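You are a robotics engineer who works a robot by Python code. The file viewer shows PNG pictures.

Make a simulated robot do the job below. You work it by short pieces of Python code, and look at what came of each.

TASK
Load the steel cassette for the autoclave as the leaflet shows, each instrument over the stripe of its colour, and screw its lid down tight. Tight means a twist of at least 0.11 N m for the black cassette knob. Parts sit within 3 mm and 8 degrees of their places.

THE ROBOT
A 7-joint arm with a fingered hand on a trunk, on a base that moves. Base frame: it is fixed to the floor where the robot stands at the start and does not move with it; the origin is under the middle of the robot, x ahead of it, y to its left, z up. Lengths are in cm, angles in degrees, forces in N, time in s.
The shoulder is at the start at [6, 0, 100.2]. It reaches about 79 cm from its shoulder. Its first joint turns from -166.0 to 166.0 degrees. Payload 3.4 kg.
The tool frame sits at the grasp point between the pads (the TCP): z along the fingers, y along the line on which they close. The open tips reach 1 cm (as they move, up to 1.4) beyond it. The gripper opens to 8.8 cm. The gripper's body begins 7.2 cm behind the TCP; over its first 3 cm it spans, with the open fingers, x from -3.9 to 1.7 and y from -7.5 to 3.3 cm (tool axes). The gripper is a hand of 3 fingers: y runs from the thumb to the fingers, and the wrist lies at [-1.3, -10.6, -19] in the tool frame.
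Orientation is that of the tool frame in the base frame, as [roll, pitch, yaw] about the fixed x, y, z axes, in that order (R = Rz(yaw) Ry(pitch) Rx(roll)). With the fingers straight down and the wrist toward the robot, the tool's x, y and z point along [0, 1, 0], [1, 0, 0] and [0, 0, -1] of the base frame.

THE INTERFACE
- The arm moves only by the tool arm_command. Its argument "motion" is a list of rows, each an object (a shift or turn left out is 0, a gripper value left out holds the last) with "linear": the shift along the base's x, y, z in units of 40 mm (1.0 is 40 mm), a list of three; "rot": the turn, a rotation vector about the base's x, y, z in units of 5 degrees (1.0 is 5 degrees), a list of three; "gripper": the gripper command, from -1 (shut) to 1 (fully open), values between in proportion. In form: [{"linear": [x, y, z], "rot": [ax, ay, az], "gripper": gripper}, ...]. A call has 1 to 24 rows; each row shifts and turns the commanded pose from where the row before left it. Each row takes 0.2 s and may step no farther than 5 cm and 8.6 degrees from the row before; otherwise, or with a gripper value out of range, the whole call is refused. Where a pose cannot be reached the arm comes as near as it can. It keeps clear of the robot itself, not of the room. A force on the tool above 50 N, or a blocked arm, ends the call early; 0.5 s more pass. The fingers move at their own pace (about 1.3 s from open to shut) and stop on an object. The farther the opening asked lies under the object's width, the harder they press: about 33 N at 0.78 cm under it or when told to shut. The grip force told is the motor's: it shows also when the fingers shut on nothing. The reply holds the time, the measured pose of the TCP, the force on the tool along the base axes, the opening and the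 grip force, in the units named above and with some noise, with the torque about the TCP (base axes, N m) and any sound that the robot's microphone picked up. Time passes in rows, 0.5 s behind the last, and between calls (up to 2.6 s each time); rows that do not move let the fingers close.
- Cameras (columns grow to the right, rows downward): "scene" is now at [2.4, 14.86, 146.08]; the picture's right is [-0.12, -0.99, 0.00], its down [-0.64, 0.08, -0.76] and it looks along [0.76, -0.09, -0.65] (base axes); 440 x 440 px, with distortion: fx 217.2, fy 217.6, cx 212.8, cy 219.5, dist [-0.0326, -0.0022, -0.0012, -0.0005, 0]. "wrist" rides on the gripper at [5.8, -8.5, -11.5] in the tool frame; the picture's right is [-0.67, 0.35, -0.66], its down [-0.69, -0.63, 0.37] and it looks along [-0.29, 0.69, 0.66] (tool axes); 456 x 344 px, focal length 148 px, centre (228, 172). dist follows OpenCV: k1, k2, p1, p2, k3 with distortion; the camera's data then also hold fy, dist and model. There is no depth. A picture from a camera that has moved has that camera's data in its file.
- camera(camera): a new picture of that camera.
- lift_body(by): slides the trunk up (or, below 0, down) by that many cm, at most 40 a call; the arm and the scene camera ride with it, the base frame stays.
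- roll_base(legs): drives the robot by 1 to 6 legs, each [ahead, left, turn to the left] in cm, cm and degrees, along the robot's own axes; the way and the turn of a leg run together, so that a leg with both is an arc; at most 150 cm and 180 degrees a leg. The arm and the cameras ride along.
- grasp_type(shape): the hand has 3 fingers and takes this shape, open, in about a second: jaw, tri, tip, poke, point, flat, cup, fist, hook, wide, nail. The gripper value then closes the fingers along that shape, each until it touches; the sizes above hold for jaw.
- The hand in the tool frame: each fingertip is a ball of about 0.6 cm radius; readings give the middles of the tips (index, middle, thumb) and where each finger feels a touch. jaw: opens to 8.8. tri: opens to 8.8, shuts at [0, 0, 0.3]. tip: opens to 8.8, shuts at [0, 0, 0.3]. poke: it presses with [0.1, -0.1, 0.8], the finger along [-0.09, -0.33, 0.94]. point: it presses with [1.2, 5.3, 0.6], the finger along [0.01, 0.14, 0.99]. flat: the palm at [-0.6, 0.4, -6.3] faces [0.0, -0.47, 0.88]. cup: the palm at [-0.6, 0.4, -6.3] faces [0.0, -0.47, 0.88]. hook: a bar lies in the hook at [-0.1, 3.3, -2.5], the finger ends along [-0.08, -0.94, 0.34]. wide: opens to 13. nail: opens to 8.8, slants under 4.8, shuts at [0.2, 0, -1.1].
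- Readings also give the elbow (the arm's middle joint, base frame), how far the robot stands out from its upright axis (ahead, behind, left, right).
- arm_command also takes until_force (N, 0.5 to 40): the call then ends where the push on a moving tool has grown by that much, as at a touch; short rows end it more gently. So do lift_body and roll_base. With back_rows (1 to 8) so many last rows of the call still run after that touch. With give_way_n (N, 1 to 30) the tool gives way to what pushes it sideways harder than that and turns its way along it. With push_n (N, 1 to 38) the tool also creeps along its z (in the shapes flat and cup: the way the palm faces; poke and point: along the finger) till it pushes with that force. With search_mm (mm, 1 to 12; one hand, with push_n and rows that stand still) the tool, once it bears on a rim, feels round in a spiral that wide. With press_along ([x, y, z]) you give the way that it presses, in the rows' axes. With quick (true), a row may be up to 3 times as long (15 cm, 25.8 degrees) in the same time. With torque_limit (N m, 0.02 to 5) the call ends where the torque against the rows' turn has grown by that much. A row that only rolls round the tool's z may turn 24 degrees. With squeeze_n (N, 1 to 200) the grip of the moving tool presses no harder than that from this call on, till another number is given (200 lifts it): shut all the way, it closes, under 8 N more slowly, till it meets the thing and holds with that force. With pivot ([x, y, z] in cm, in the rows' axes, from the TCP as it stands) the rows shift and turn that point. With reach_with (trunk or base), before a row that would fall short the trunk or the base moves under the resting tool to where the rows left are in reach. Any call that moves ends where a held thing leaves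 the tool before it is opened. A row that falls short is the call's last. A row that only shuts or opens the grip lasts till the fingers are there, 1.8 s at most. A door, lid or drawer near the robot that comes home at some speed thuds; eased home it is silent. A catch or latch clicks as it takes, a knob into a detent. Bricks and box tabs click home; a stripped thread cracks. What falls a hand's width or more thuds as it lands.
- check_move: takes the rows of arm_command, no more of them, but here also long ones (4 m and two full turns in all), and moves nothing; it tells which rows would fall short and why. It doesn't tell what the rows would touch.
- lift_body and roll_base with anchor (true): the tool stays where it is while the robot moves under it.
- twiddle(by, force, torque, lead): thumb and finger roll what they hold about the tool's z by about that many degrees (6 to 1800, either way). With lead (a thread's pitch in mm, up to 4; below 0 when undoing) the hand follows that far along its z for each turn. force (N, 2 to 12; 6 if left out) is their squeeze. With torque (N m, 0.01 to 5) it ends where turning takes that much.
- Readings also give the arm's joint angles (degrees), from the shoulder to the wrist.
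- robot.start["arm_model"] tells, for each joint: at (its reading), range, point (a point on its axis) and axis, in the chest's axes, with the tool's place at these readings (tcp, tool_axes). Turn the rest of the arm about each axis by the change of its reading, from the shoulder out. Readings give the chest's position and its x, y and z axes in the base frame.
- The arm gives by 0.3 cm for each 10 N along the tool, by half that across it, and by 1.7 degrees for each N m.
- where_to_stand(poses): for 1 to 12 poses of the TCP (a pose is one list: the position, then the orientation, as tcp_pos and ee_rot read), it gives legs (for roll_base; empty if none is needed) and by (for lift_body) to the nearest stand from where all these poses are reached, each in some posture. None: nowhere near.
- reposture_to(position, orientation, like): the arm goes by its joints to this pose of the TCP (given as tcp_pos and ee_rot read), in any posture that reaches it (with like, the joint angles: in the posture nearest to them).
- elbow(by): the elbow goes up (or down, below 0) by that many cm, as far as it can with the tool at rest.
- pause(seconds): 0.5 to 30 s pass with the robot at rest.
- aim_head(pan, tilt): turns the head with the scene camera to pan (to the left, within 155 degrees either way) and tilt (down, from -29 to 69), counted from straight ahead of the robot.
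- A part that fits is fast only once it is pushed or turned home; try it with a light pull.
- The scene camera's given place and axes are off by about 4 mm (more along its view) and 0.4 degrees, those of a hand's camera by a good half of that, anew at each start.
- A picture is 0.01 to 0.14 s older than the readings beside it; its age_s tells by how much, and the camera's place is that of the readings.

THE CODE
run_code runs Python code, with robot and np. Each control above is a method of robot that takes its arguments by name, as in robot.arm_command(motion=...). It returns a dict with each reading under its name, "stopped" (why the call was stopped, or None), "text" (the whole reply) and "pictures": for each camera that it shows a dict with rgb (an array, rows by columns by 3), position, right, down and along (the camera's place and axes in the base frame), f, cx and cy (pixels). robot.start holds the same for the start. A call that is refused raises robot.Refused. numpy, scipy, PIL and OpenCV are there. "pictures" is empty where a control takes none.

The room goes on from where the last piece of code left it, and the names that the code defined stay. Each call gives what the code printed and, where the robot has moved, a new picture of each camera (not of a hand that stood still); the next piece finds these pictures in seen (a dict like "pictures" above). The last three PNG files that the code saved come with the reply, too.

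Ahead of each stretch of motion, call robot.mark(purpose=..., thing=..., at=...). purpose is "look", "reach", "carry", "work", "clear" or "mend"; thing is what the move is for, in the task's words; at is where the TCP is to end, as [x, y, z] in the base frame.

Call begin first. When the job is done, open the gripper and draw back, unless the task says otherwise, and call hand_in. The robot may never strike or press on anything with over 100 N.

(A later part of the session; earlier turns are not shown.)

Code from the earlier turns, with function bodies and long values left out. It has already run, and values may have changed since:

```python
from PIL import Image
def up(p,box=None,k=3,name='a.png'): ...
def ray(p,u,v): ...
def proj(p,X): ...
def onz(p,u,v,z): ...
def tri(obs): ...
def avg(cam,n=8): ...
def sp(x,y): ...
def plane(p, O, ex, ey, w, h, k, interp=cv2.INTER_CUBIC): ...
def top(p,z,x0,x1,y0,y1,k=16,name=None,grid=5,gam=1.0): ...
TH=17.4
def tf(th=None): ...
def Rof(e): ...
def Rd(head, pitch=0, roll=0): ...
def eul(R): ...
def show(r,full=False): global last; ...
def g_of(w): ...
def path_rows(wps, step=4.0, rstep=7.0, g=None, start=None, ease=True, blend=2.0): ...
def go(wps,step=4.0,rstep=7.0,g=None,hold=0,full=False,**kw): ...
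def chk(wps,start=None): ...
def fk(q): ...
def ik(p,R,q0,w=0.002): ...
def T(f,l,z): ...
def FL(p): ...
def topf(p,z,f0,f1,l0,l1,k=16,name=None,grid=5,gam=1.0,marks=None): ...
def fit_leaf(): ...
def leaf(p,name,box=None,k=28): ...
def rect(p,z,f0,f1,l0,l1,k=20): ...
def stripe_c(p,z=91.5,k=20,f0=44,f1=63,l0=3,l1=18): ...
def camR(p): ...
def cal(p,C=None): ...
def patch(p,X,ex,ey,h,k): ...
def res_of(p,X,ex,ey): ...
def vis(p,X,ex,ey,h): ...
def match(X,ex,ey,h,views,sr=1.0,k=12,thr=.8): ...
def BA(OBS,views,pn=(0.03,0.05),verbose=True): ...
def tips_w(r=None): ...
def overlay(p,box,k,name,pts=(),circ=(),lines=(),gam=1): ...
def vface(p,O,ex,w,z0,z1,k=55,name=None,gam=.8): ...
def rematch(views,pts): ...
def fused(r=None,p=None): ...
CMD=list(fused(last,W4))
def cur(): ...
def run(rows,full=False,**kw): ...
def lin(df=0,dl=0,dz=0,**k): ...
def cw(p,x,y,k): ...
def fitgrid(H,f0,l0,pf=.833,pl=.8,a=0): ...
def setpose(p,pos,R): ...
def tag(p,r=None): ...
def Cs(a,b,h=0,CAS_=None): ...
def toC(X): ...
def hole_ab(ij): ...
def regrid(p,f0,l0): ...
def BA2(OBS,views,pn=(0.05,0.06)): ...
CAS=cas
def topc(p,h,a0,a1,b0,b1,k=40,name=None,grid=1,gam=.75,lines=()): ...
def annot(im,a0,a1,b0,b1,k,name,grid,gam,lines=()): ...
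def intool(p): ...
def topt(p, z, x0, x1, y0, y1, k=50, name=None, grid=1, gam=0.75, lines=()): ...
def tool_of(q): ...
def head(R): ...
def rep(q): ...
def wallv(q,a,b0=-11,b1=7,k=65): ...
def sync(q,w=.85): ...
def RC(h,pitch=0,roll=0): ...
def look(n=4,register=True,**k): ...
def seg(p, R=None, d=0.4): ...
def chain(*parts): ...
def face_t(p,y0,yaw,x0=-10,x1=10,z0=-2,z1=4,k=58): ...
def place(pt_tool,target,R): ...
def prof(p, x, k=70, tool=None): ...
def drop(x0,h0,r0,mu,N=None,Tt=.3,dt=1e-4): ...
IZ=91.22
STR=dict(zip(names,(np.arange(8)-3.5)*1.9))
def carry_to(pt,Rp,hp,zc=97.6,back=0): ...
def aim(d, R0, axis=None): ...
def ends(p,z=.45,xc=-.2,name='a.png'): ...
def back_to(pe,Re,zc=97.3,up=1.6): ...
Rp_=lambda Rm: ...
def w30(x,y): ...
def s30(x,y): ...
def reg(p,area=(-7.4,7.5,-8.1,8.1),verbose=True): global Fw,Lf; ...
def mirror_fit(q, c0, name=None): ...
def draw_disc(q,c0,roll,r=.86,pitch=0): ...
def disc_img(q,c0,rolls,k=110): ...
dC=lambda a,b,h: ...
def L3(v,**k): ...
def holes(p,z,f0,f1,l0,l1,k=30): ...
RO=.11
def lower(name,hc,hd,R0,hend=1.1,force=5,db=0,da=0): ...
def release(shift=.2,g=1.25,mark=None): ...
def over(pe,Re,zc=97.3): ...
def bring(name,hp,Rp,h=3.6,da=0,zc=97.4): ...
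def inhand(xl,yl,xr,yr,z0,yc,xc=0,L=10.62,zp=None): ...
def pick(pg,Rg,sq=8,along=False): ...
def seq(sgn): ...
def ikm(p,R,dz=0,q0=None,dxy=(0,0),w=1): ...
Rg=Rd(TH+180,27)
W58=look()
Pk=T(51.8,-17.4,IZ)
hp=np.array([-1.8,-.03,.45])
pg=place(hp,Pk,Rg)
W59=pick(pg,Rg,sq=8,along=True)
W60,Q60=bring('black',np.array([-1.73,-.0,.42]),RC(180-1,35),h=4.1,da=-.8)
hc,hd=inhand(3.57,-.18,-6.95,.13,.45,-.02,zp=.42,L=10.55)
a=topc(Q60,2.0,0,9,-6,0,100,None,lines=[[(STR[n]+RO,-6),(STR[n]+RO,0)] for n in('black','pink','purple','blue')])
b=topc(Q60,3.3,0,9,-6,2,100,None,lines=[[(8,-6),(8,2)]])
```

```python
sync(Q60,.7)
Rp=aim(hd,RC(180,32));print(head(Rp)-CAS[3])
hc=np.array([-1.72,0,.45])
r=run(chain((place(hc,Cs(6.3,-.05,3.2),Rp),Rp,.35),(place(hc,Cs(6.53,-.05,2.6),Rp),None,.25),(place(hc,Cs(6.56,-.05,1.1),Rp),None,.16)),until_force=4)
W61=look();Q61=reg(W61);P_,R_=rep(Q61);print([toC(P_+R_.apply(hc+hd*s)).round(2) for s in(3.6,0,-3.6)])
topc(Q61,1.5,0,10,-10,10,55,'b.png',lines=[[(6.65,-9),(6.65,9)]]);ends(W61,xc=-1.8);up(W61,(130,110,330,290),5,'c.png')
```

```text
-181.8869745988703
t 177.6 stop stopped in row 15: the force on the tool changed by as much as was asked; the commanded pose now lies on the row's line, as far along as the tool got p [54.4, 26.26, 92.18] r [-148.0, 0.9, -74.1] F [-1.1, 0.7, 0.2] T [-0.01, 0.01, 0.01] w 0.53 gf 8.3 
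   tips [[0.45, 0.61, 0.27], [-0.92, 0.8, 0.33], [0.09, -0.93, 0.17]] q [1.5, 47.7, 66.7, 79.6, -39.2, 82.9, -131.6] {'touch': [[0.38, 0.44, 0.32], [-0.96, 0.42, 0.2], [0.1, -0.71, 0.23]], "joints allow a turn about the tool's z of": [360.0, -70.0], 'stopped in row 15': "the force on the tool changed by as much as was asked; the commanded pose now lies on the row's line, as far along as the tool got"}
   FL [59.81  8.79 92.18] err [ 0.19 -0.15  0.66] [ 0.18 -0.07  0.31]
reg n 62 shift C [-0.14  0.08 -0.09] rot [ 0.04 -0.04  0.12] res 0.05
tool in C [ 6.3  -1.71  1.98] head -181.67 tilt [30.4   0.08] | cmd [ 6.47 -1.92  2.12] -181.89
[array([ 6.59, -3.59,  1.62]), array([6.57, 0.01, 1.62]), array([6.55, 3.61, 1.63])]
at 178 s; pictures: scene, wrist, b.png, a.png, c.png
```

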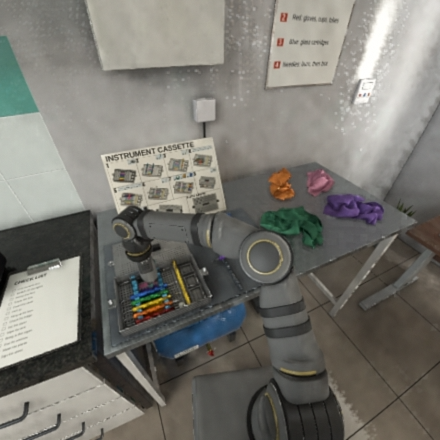

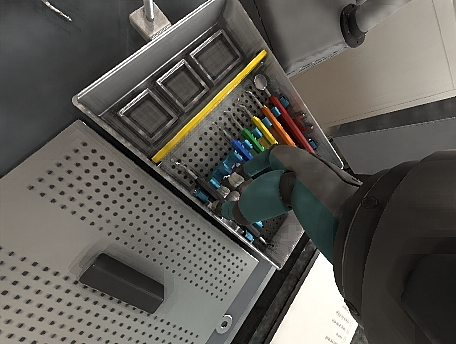

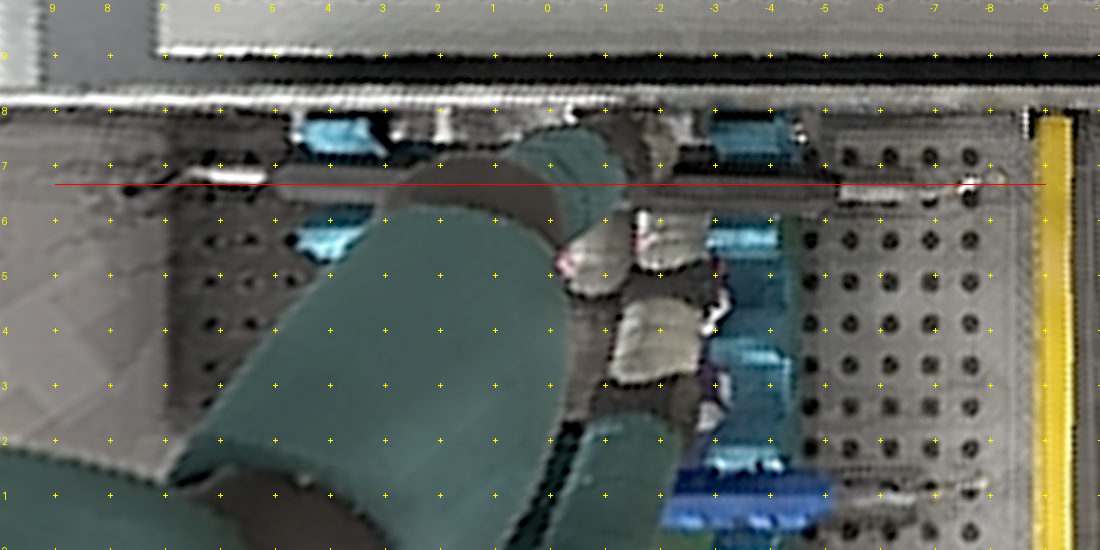

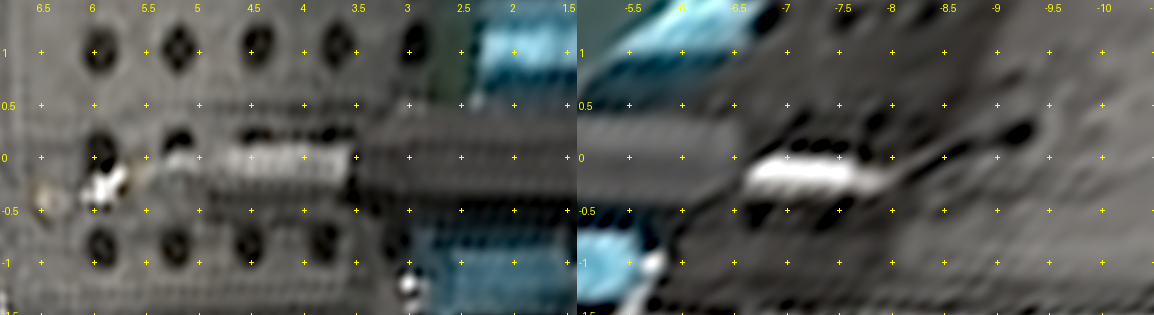

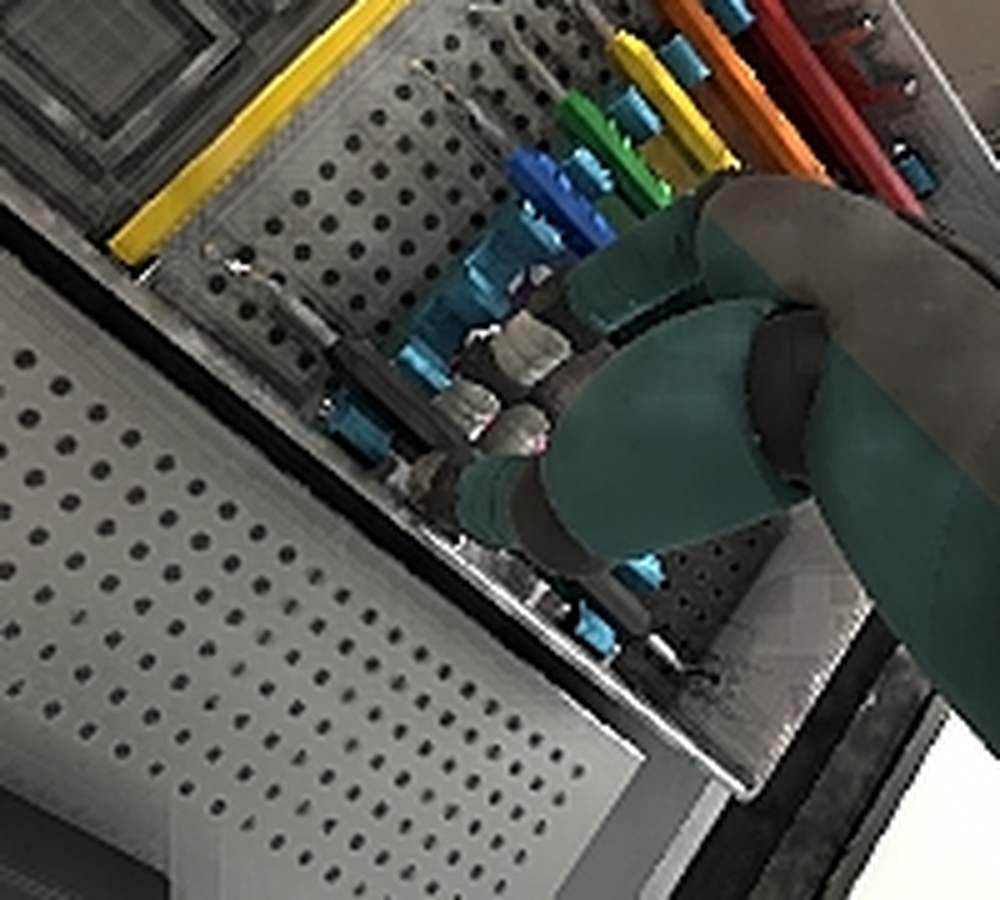

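```python
sync(Q61,.5);p0,R0=cur()
robot.mark(purpose='clear',thing='black instrument',at=list((p0-R0.apply([0,0,2.6])).round(1)))
zt=R0.apply([0,0,-1.])
r=run([L3(dC(-.17,0,.12),gripper=g_of(1.1)),L3(dC(-.12,0,.12)),L3(zt*.5+[0,0,.1]),L3(zt*.8+[0,0,.2]),L3(zt*.7+[0,0,.4])])
W62=look();Q62=reg(W62);rep(Q62);sync(Q62,.5)
topc(Q62,1.5,-8,10,-10,10,45,'b.png',lines=[[(6.65,-9),(6.65,9)]]);up(W62,(130,70,340,290),4.5,'c.png')
```

```text
t 179.1 stop None p [53.1, 25.82, 94.61] r [-147.8, 0.9, -74.1] F [-0.1, -0.3, 0.2] T [0.02, 0.02, 0.03] w 1.05 gf 0.0 
   tips [[0.53, 1.11, 0.33], [-0.95, 1.12, 0.37], [0.02, -1.18, 0.18]] q [3.7, 44.0, 69.2, 81.2, -36.6, 84.7, -131.2] {"joints allow a turn about the tool's z of": [360.0, -70.0]}
   FL [58.45  8.75 94.64] err [ 0.08 -0.16 -0.1 ] [ 0.17 -0.16  0.16]
reg n 61 shift C [-0.08  0.03 -0.06] rot [-0.02  0.04  0.08] res 0.06
tool in C [ 4.97 -1.78  4.56] head -181.77 tilt [30.47  0.14] | cmd [ 5.05 -1.85  4.66] -181.78
at 179 s; pictures: scene, wrist, b.png, c.png
```

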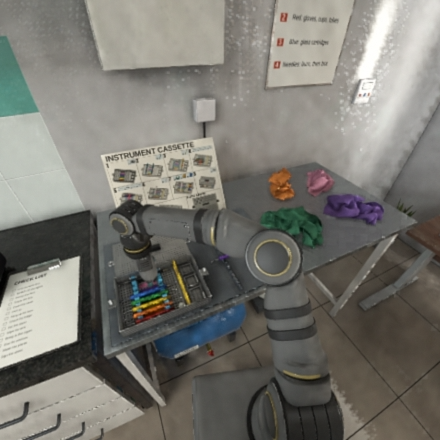

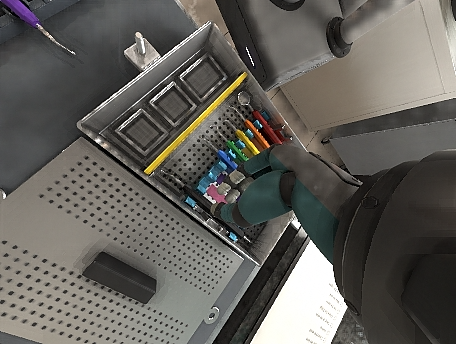

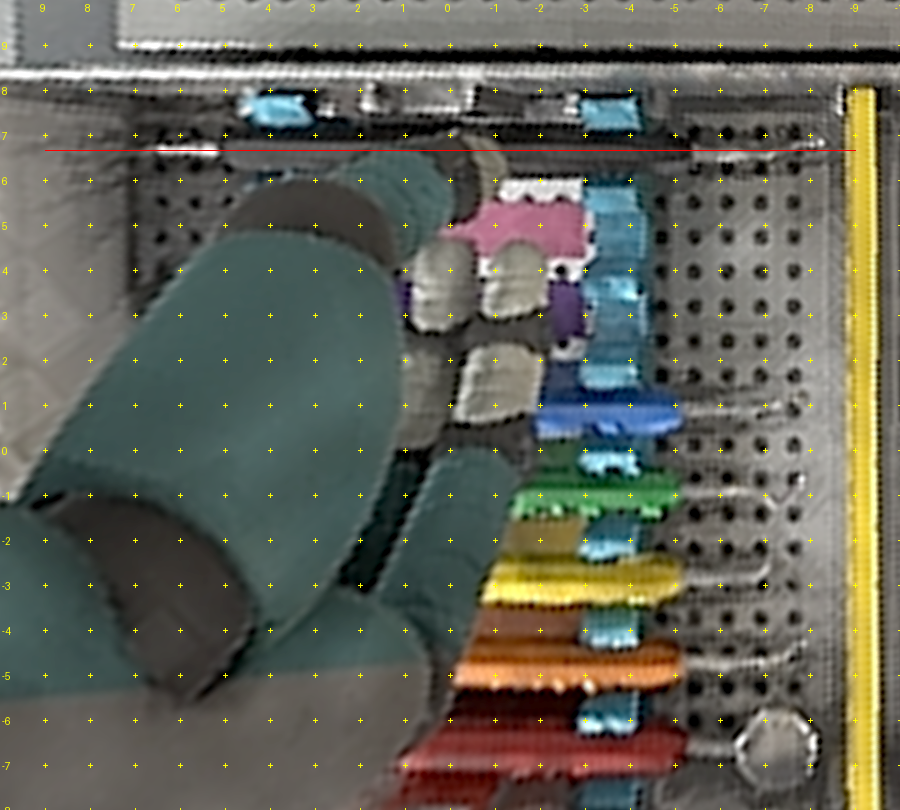

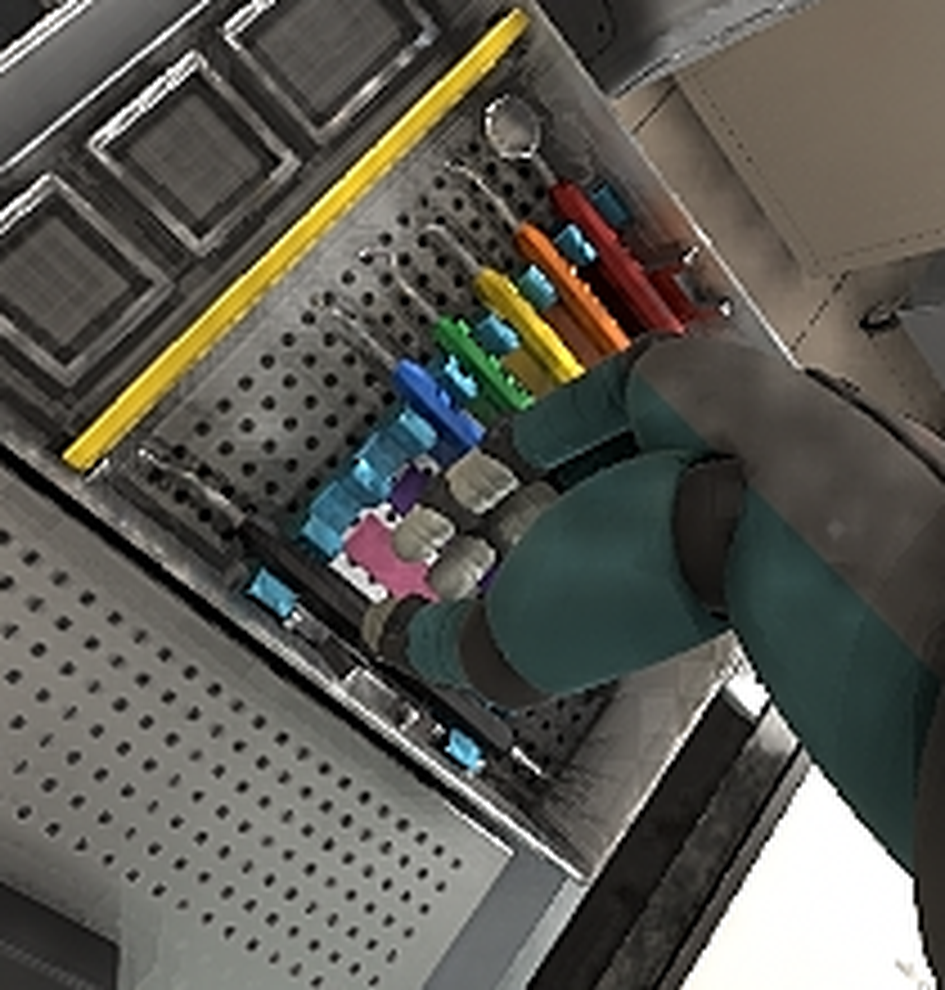

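```python
RO=-.06
topf(cal(W58),IZ,56,72,-28,-8,50,'a.png',grid=1,gam=.7)
topf(cal(W62),IZ,52,72,-22,-2,45,'b.png',grid=1,gam=.7)
print(FL(W58['position']))
p0,R0=cur()
for tl in(22,24,26):
    Rg=Rd(TH+180,tl);pg=place([1.1,-.03,.45],T(65.75,-17.45,IZ),Rg);pe=pg-Rg.apply([0,0,2.1])
    rows=back_to(pe,Rg,96.3,up=0.001)[1:]
    print(tl,robot.check_move(motion=rows+[L3(pg-pe)])['text'])
```

```text
[ 52.982966   -25.03484786 107.757324  ]
22 every row is in reach
fingertips at the last pose, as now bent (base frame): [[66.8, 3.2, 91.0], [66.4, 4.5, 90.9], [68.7, 4.3, 91.9]]
24 every row is in reach
fingertips at the last pose, as now bent (base frame): [[66.8, 3.2, 90.9], [66.5, 4.5, 90.8], [68.6, 4.3, 92.0]]
26 every row is in reach
fingertips at the last pose, as now bent (base frame): [[66.8, 3.2, 90.9], [66.5, 4.5, 90.8], [68.6, 4.3, 92.0]]
at 179 s; pictures: scene, wrist, a.png, b.png
```

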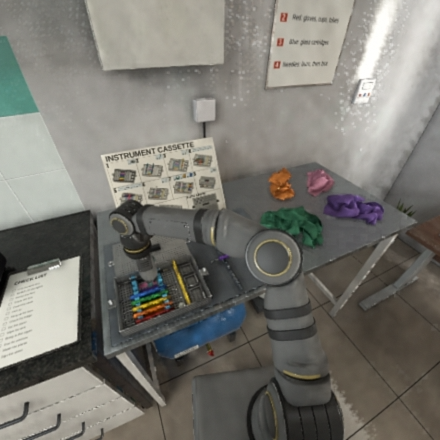

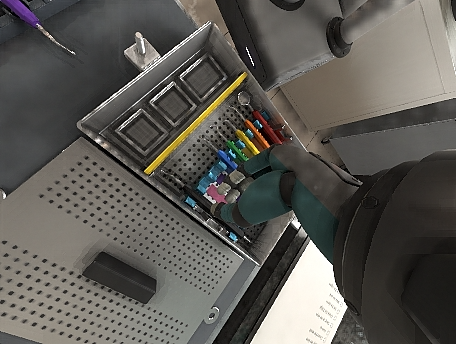

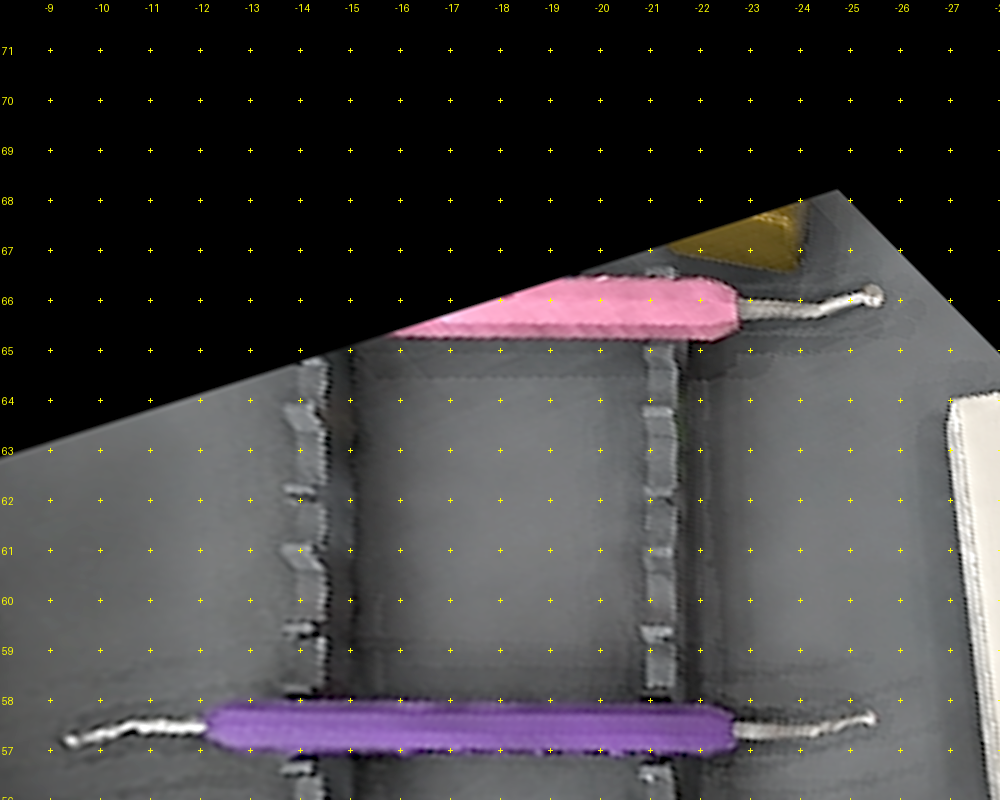

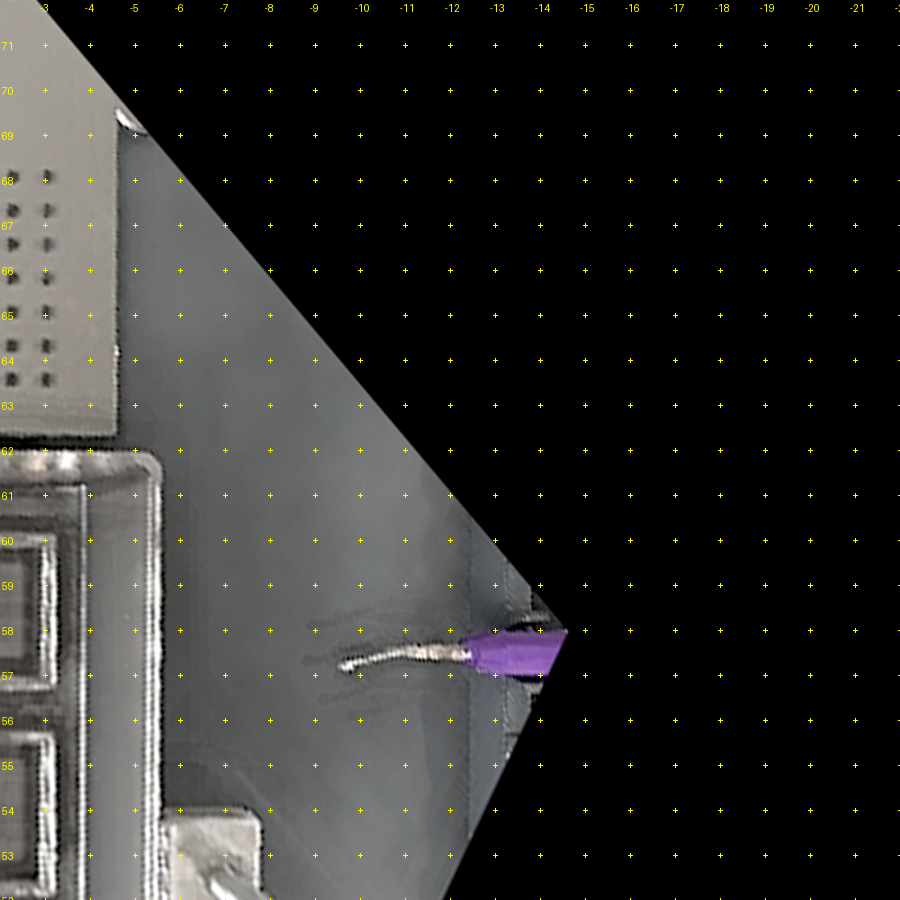

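```python
Rg=Rd(TH+180,22);hp=np.array([1.15,-.1,.48]);pg=place(hp,T(65.8,-17.45,IZ),Rg);pe=pg-Rg.apply([0,0,2.1])
robot.mark(purpose='reach',thing='pink instrument',at=list(pg.round(1)))
W63=over(pe,Rg,96.5)
topf(cal(W63),IZ,60,76,-28,-8,50,'a.png',grid=1,gam=.7);up(W63,None,2.2,'c.png');print(FL(W63['position']),FL(W63['tcp'][0]))
```

```text
every row is in reach 9
t 181.4 stop None p [66.54, 3.72, 93.57] r [-157.9, -0.1, -72.4] F [0.6, 0.3, 0.8] T [-0.01, 0.01, -0.01] w 1.07 gf 0.0 
   tips [[0.53, 1.11, 0.33], [-0.89, 1.22, 0.48], [0.02, -1.18, 0.18]] q [16.4, 56.2, 59.2, 53.7, -43.1, 103.8, -169.8] {"joints allow a turn about the tool's z of": [360.0, -10.0]}
   FL [ 64.7  -16.43  93.55] err [-0.04 -0.13 -0.03] [-0.12 -0.14  0.15]
[40.07, -6.41, 113.29]
[ 68.28949904 -22.22655342 107.40966019] [ 64.63662627 -16.25541952  93.51747244]
at 181 s; pictures: scene, wrist, a.png, c.png
```

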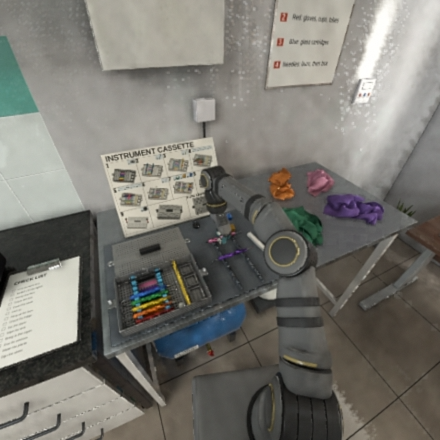

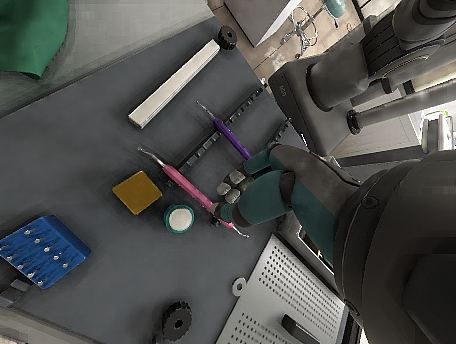

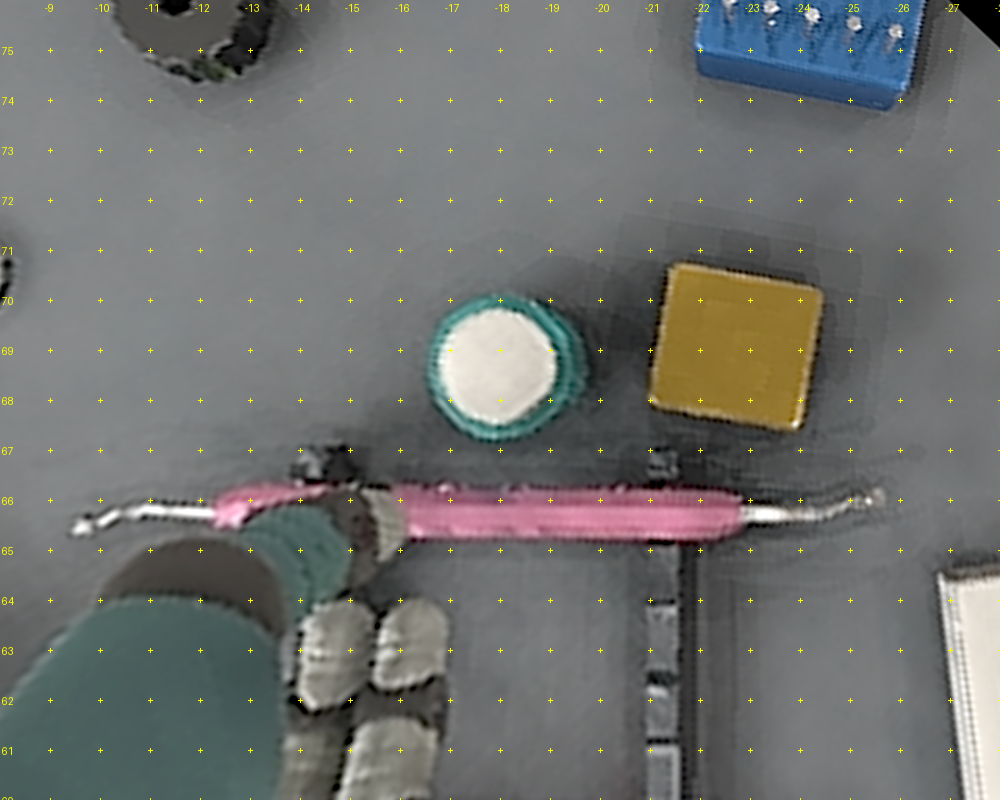

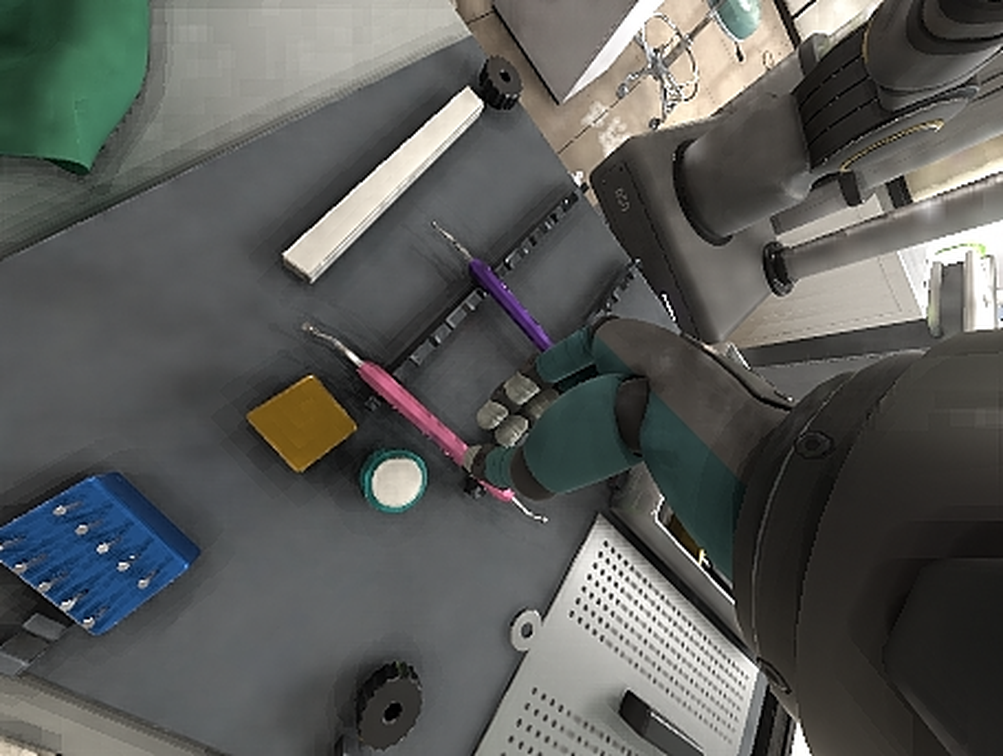

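```python
CMD[0]=CMD[0]+.5*(W63['tcp'][0]-CMD[0])
hp=np.array([1.17,-.06,.48]);pg=place(hp,T(65.75,-17.55,IZ),Rg)
W64=pick(pg,Rg,sq=8,along=True)
if W64 is not None:
    ends(W64,xc=1.15);up(W64,(110,110,310,290),5,'c.png')
```

```text
t 182.9 stop None p [67.66, 3.94, 91.69] r [-157.9, -0.1, -72.4] F [-0.1, -0.2, 0.9] T [0.0, -0.02, 0.01] w 1.07 gf 0.1 
   tips [[0.53, 1.11, 0.33], [-0.89, 1.22, 0.48], [0.02, -1.18, 0.18]] q [14.3, 59.2, 57.7, 50.8, -44.3, 102.8, -170.6] {"joints allow a turn about the tool's z of": [360.0, -10.0]}
   FL [ 65.76 -16.54  91.66] err [ 0.24 -0.16  0.02] [-0.1  -0.12  0.13]
depth err [ 0.02 -0.16 -0.01]
t 184.0 stop None p [67.65, 3.93, 91.72] r [-157.9, -0.1, -72.4] F [0.9, 0.7, 0.4] T [0.02, 0.0, -0.02] w 0.5 gf 7.7 
   tips [[0.63, 0.79, 0.33], [-0.95, 0.89, 0.24], [0.09, -0.89, 0.22]] q [14.3, 59.1, 57.7, 50.9, -44.3, 102.8, -170.6] {'mean force': [-0.35, -0.26, 0.44], 'touch': [[0.69, 0.5, 0.52], [-0.95, 0.39, 0.48], [0.01, -0.44, 0.47]], "joints allow a turn about the tool's z of": [360.0, -10.0]}
   FL [ 65.74 -16.53  91.7 ] err [ 0.17 -0.11  0.06] [-0.14 -0.13  0.17]
tcp [ 65.64 -16.4   91.75] aim [ 65.51 -16.38  91.64]
at 184 s; pictures: scene, wrist, a.png, c.png
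```

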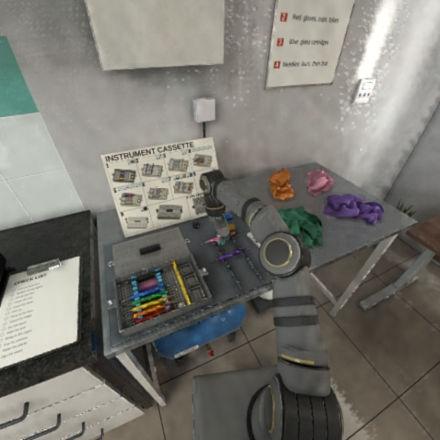

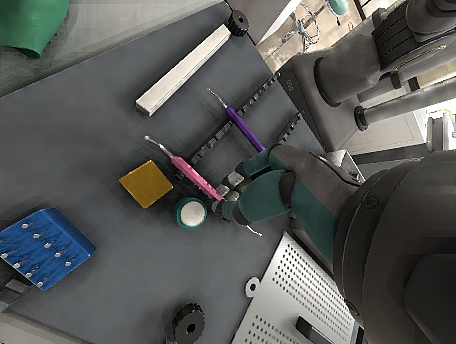

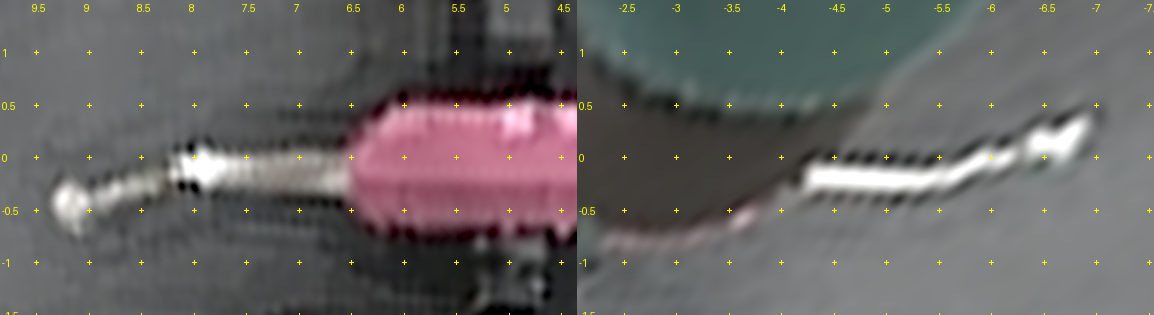

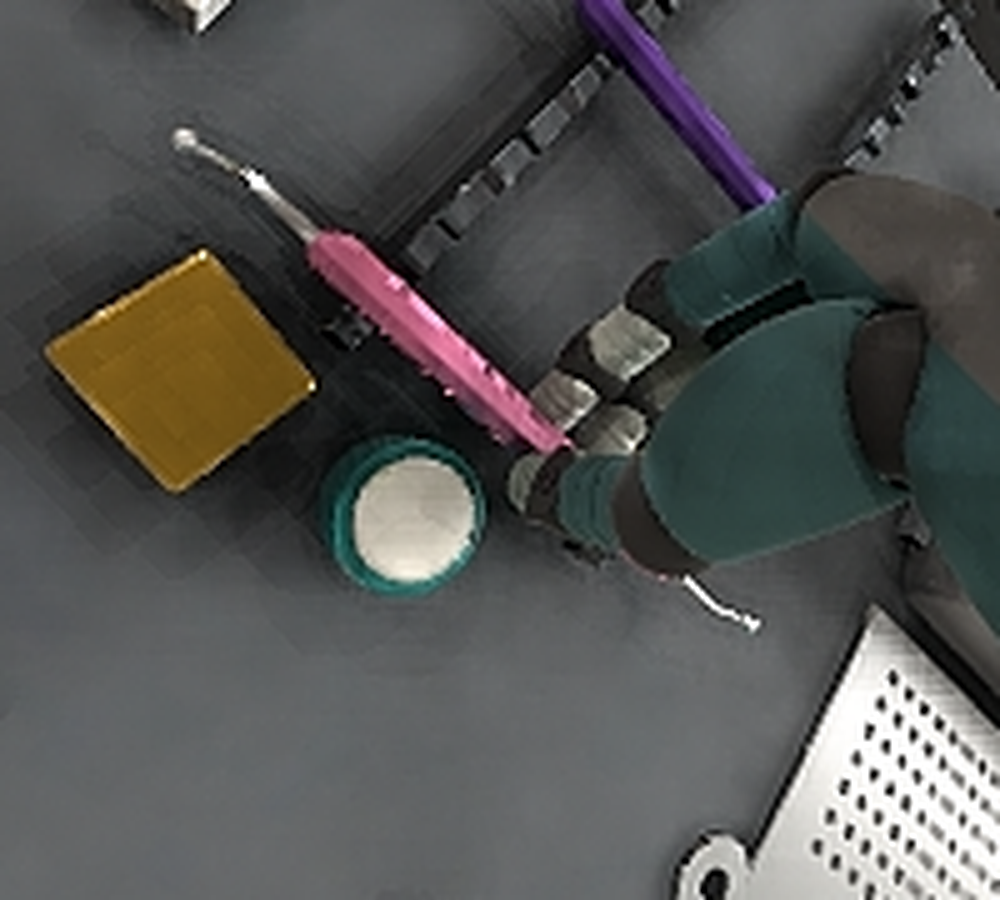

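```python
W65,Q65=bring('pink',np.array([1.17,-.03,.58]),RC(180,12),h=3.6,zc=96.8)
if W65 is not None:
    ends(W65,xc=1.15);topc(Q65,1.9,-2,10,-10,10,50,'b.png',lines=[[(STR[n]+RO,-9),(STR[n]+RO,9)] for n in('black','pink','purple','blue')]);up(W65,None,2.2,'c.png')
```

```text
every row is in reach 13
t 187.8 stop None p [51.62, 28.63, 94.19] r [-168.0, -0.2, -73.0] F [0.2, -0.6, -0.1] T [-0.03, -0.02, 0.02] w 0.56 gf 7.8 
   tips [[0.55, 0.79, 0.37], [-0.86, 0.83, 0.31], [0.09, -0.89, 0.22]] q [-17.0, 59.7, 61.7, 48.3, -32.5, 110.4, -135.5] {'touch': [[0.47, 0.48, 0.5], [-0.92, 0.34, 0.47], [-0.02, -0.48, 0.48]], "joints allow a turn about the tool's z of": [140.0, -30.0]}
   FL [57.92 11.82 94.23] err [ 0.02 -0.08  0.01] [-0.27  0.02  0.06]
[39.05, 6.91, 111.87]
reg n 51 shift C [-0.07  0.03 -0.05] rot [0.05 0.04 0.  ] res 0.07
tool in C [4.45 1.29 4.15] head -179.84 tilt [11.81 -0.25] | cmd [4.54 1.15 4.16] -180.0
at 188 s; pictures: scene, wrist, a.png, b.png, c.png
```

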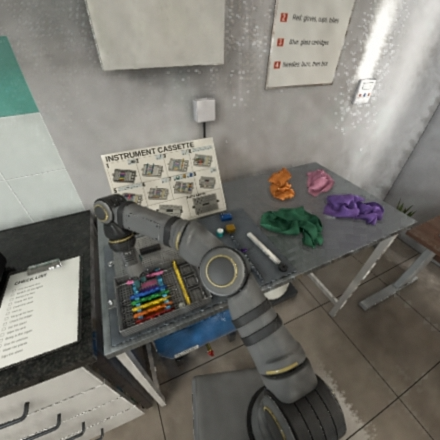

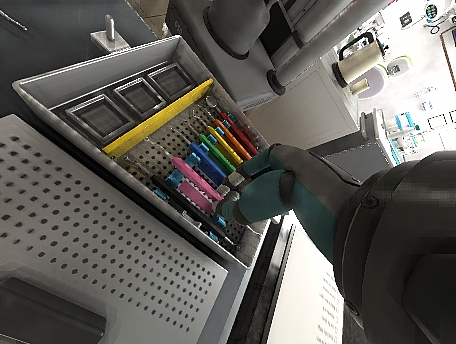

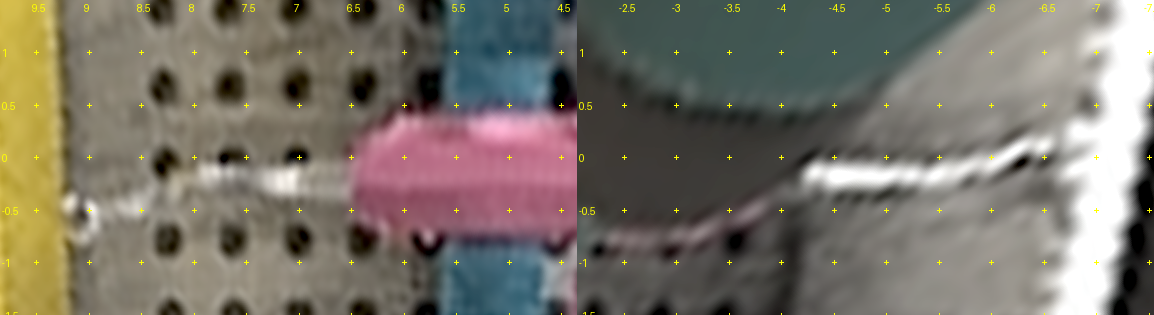

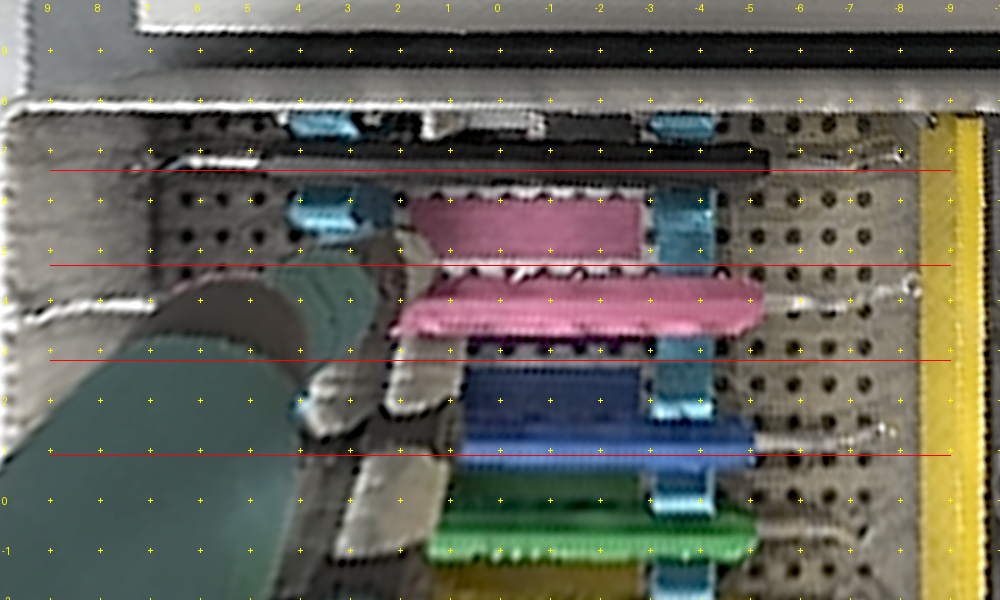

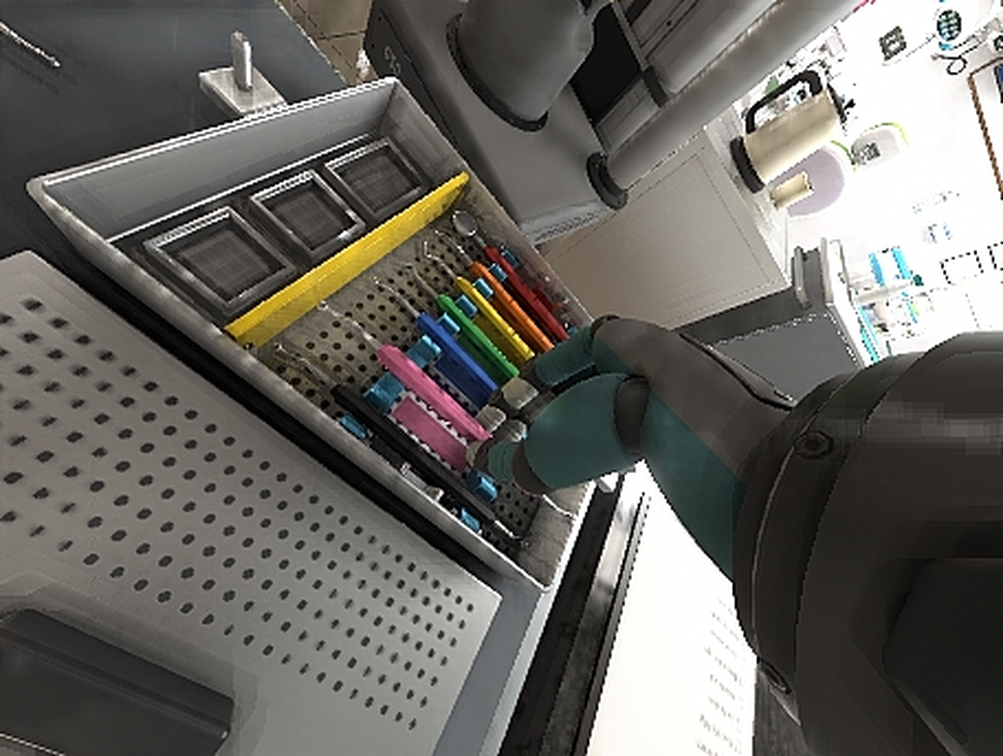

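```python
hc,hd=inhand(6.5,-.21,-4.12,-.16,.45,-.04,zp=.6)
sync(Q65,.6)
W66,Q66=lower('pink',hc,hd,RC(180,12),db=-.03)
topc(Q66,1.5,-2,10,-10,10,50,'b.png',lines=[[(STR['pink']+RO,-9),(STR['pink']+RO,9)]]);up(W66,(110,100,320,290),4.5,'c.png')
```

```text
centre [ 1.22 -0.    0.7 ] yaw 2.0 dip of +x end 3.2
t 190.9 stop stopped in row 12: the force on the tool changed by as much as was asked; the commanded pose now lies on the row's line, as far along as the tool got p [51.79, 28.62, 92.07] r [-167.8, -3.5, -71.9] F [-0.5, -0.5, 1.2] T [-0.02, 0.0, -0.03] w 0.56 gf 7.8 
   tips [[0.55, 0.79, 0.37], [-0.86, 0.83, 0.31], [0.09, -0.89, 0.22]] q [-18.7, 61.1, 59.5, 49.0, -34.5, 109.6, -135.6] {'touch': [[0.5, 0.45, 0.34], [-0.92, 0.42, 0.47], [-0.04, -0.52, 0.39]], "joints allow a turn about the tool's z of": [140.0, -40.0], 'stopped in row 12': "the force on the tool changed by as much as was asked; the commanded pose now lies on the row's line, as far along as the tool got"}
   FL [58.01 11.78 92.14] err [ 0.14 -0.18  0.38] [ 0.05 -0.21 -0.21]
reg n 57 shift C [-0.09  0.02 -0.08] rot [0.04 0.04 0.09] res 0.07
tool in C [4.48 1.26 2.03] head -178.16 tilt [12.08 -3.27] | cmd [4.65 1.05 2.09] -177.91
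[array([ 4.64, -3.59,  1.42]), array([4.66, 0.01, 1.42]), array([4.67, 3.61, 1.42])]
at 191 s; pictures: scene, wrist, b.png, c.png
```

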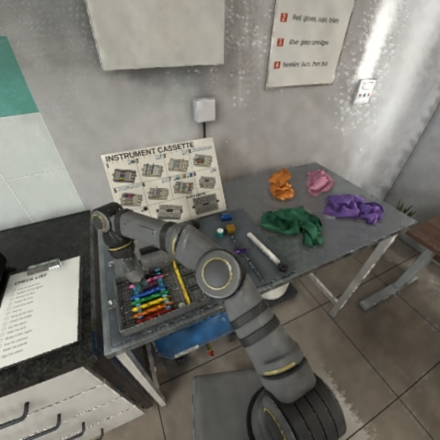

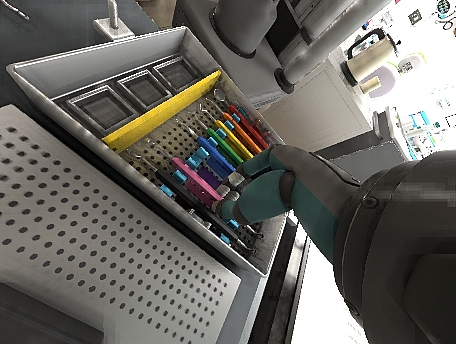

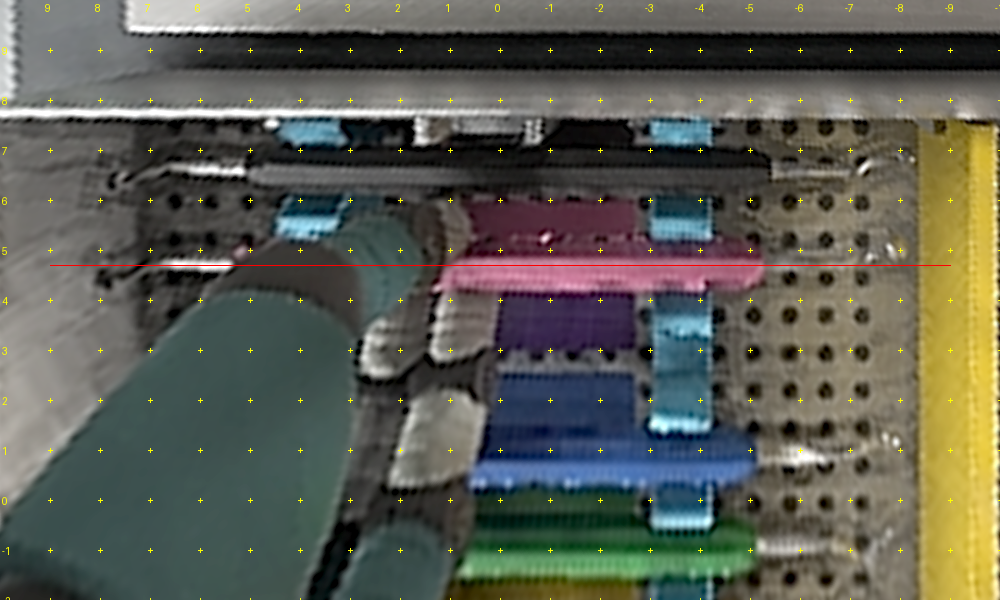

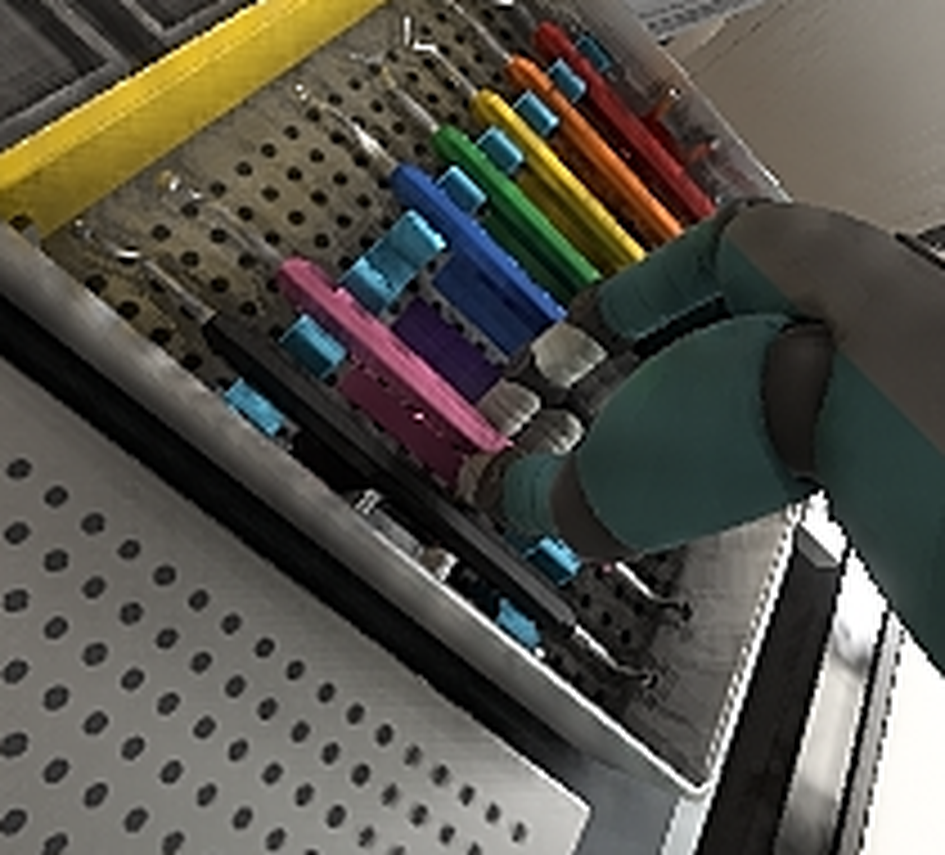

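```python
sync(Q66,.5)
robot.mark(purpose='clear',thing='pink instrument',at=list((cur()[0]+[0,0,2]).round(1)))
W67,Q67=release(shift=-.25,g=1.07)
topc(Q67,1.5,-8,10,-10,10,45,'b.png',lines=[[(STR['pink']+RO,-9),(STR['pink']+RO,9)]])
Rg=Rd(TH,-8);hp=np.array([-.2,-.03,.58]);pg=place(hp,T(57.38,-17.52,IZ),Rg);pe=pg+[0,0,1.8]
p0,R0=cur();f0,l0,z0=FL(p0);f2,l2,z2=FL(pe);h0=head(R0)%360;print(h0)
wps=[]
for t,s,z in((.02,.0,95.6),(.12,.08,97.2),(.3,.28,97.8),(.55,.55,97.8),(.8,.82,97.4),(.95,.97,95.8),(1,1,z2)):
    wps.append((T(f0+(f2-f0)*s,l0+(l2-l0)*s,z),Rd(h0+(TH-h0)*t,12+14*np.sin(np.pi*min(1,t*1.2))-20*t**2,0 if t>.1 else -2)))
rows=path_rows(wps,step=3.2,rstep=8.4);print(len(rows))
print(robot.check_move(motion=rows[:24])['text'])
chk(wps+[(pg,Rg)])
```

```text
t 192.3 stop None p [51.57, 28.52, 94.26] r [-167.8, -3.5, -71.9] F [0.7, 0.1, 0.4] T [-0.02, -0.01, -0.01] w 1.05 gf 0.0 
   tips [[0.56, 1.16, 0.27], [-0.93, 1.09, 0.34], [0.04, -1.13, 0.22]] q [-19.5, 59.6, 59.9, 47.0, -33.7, 112.3, -135.4] {"joints allow a turn about the tool's z of": [140.0, -30.0]}
   FL [57.75 11.8  94.3 ] err [ 0.07 -0.08  0.13] [ 0.09 -0.13 -0.09]
reg n 59 shift C [-0.15 -0.01 -0.1 ] rot [0.   0.04 0.07] res 0.07
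198.8482811785576
24
every row is in reach
fingertips at the last pose, as now bent (base frame): [[60.8, 1.4, 93.4], [61.2, 0.1, 93.4], [58.9, 0.3, 93.2]]
every row is in reach
fingertips at the last pose, as now bent (base frame): [[60.9, 1.4, 91.6], [61.3, 0.1, 91.6], [58.9, 0.3, 91.4]]
at 192 s; pictures: scene, wrist, b.png
```

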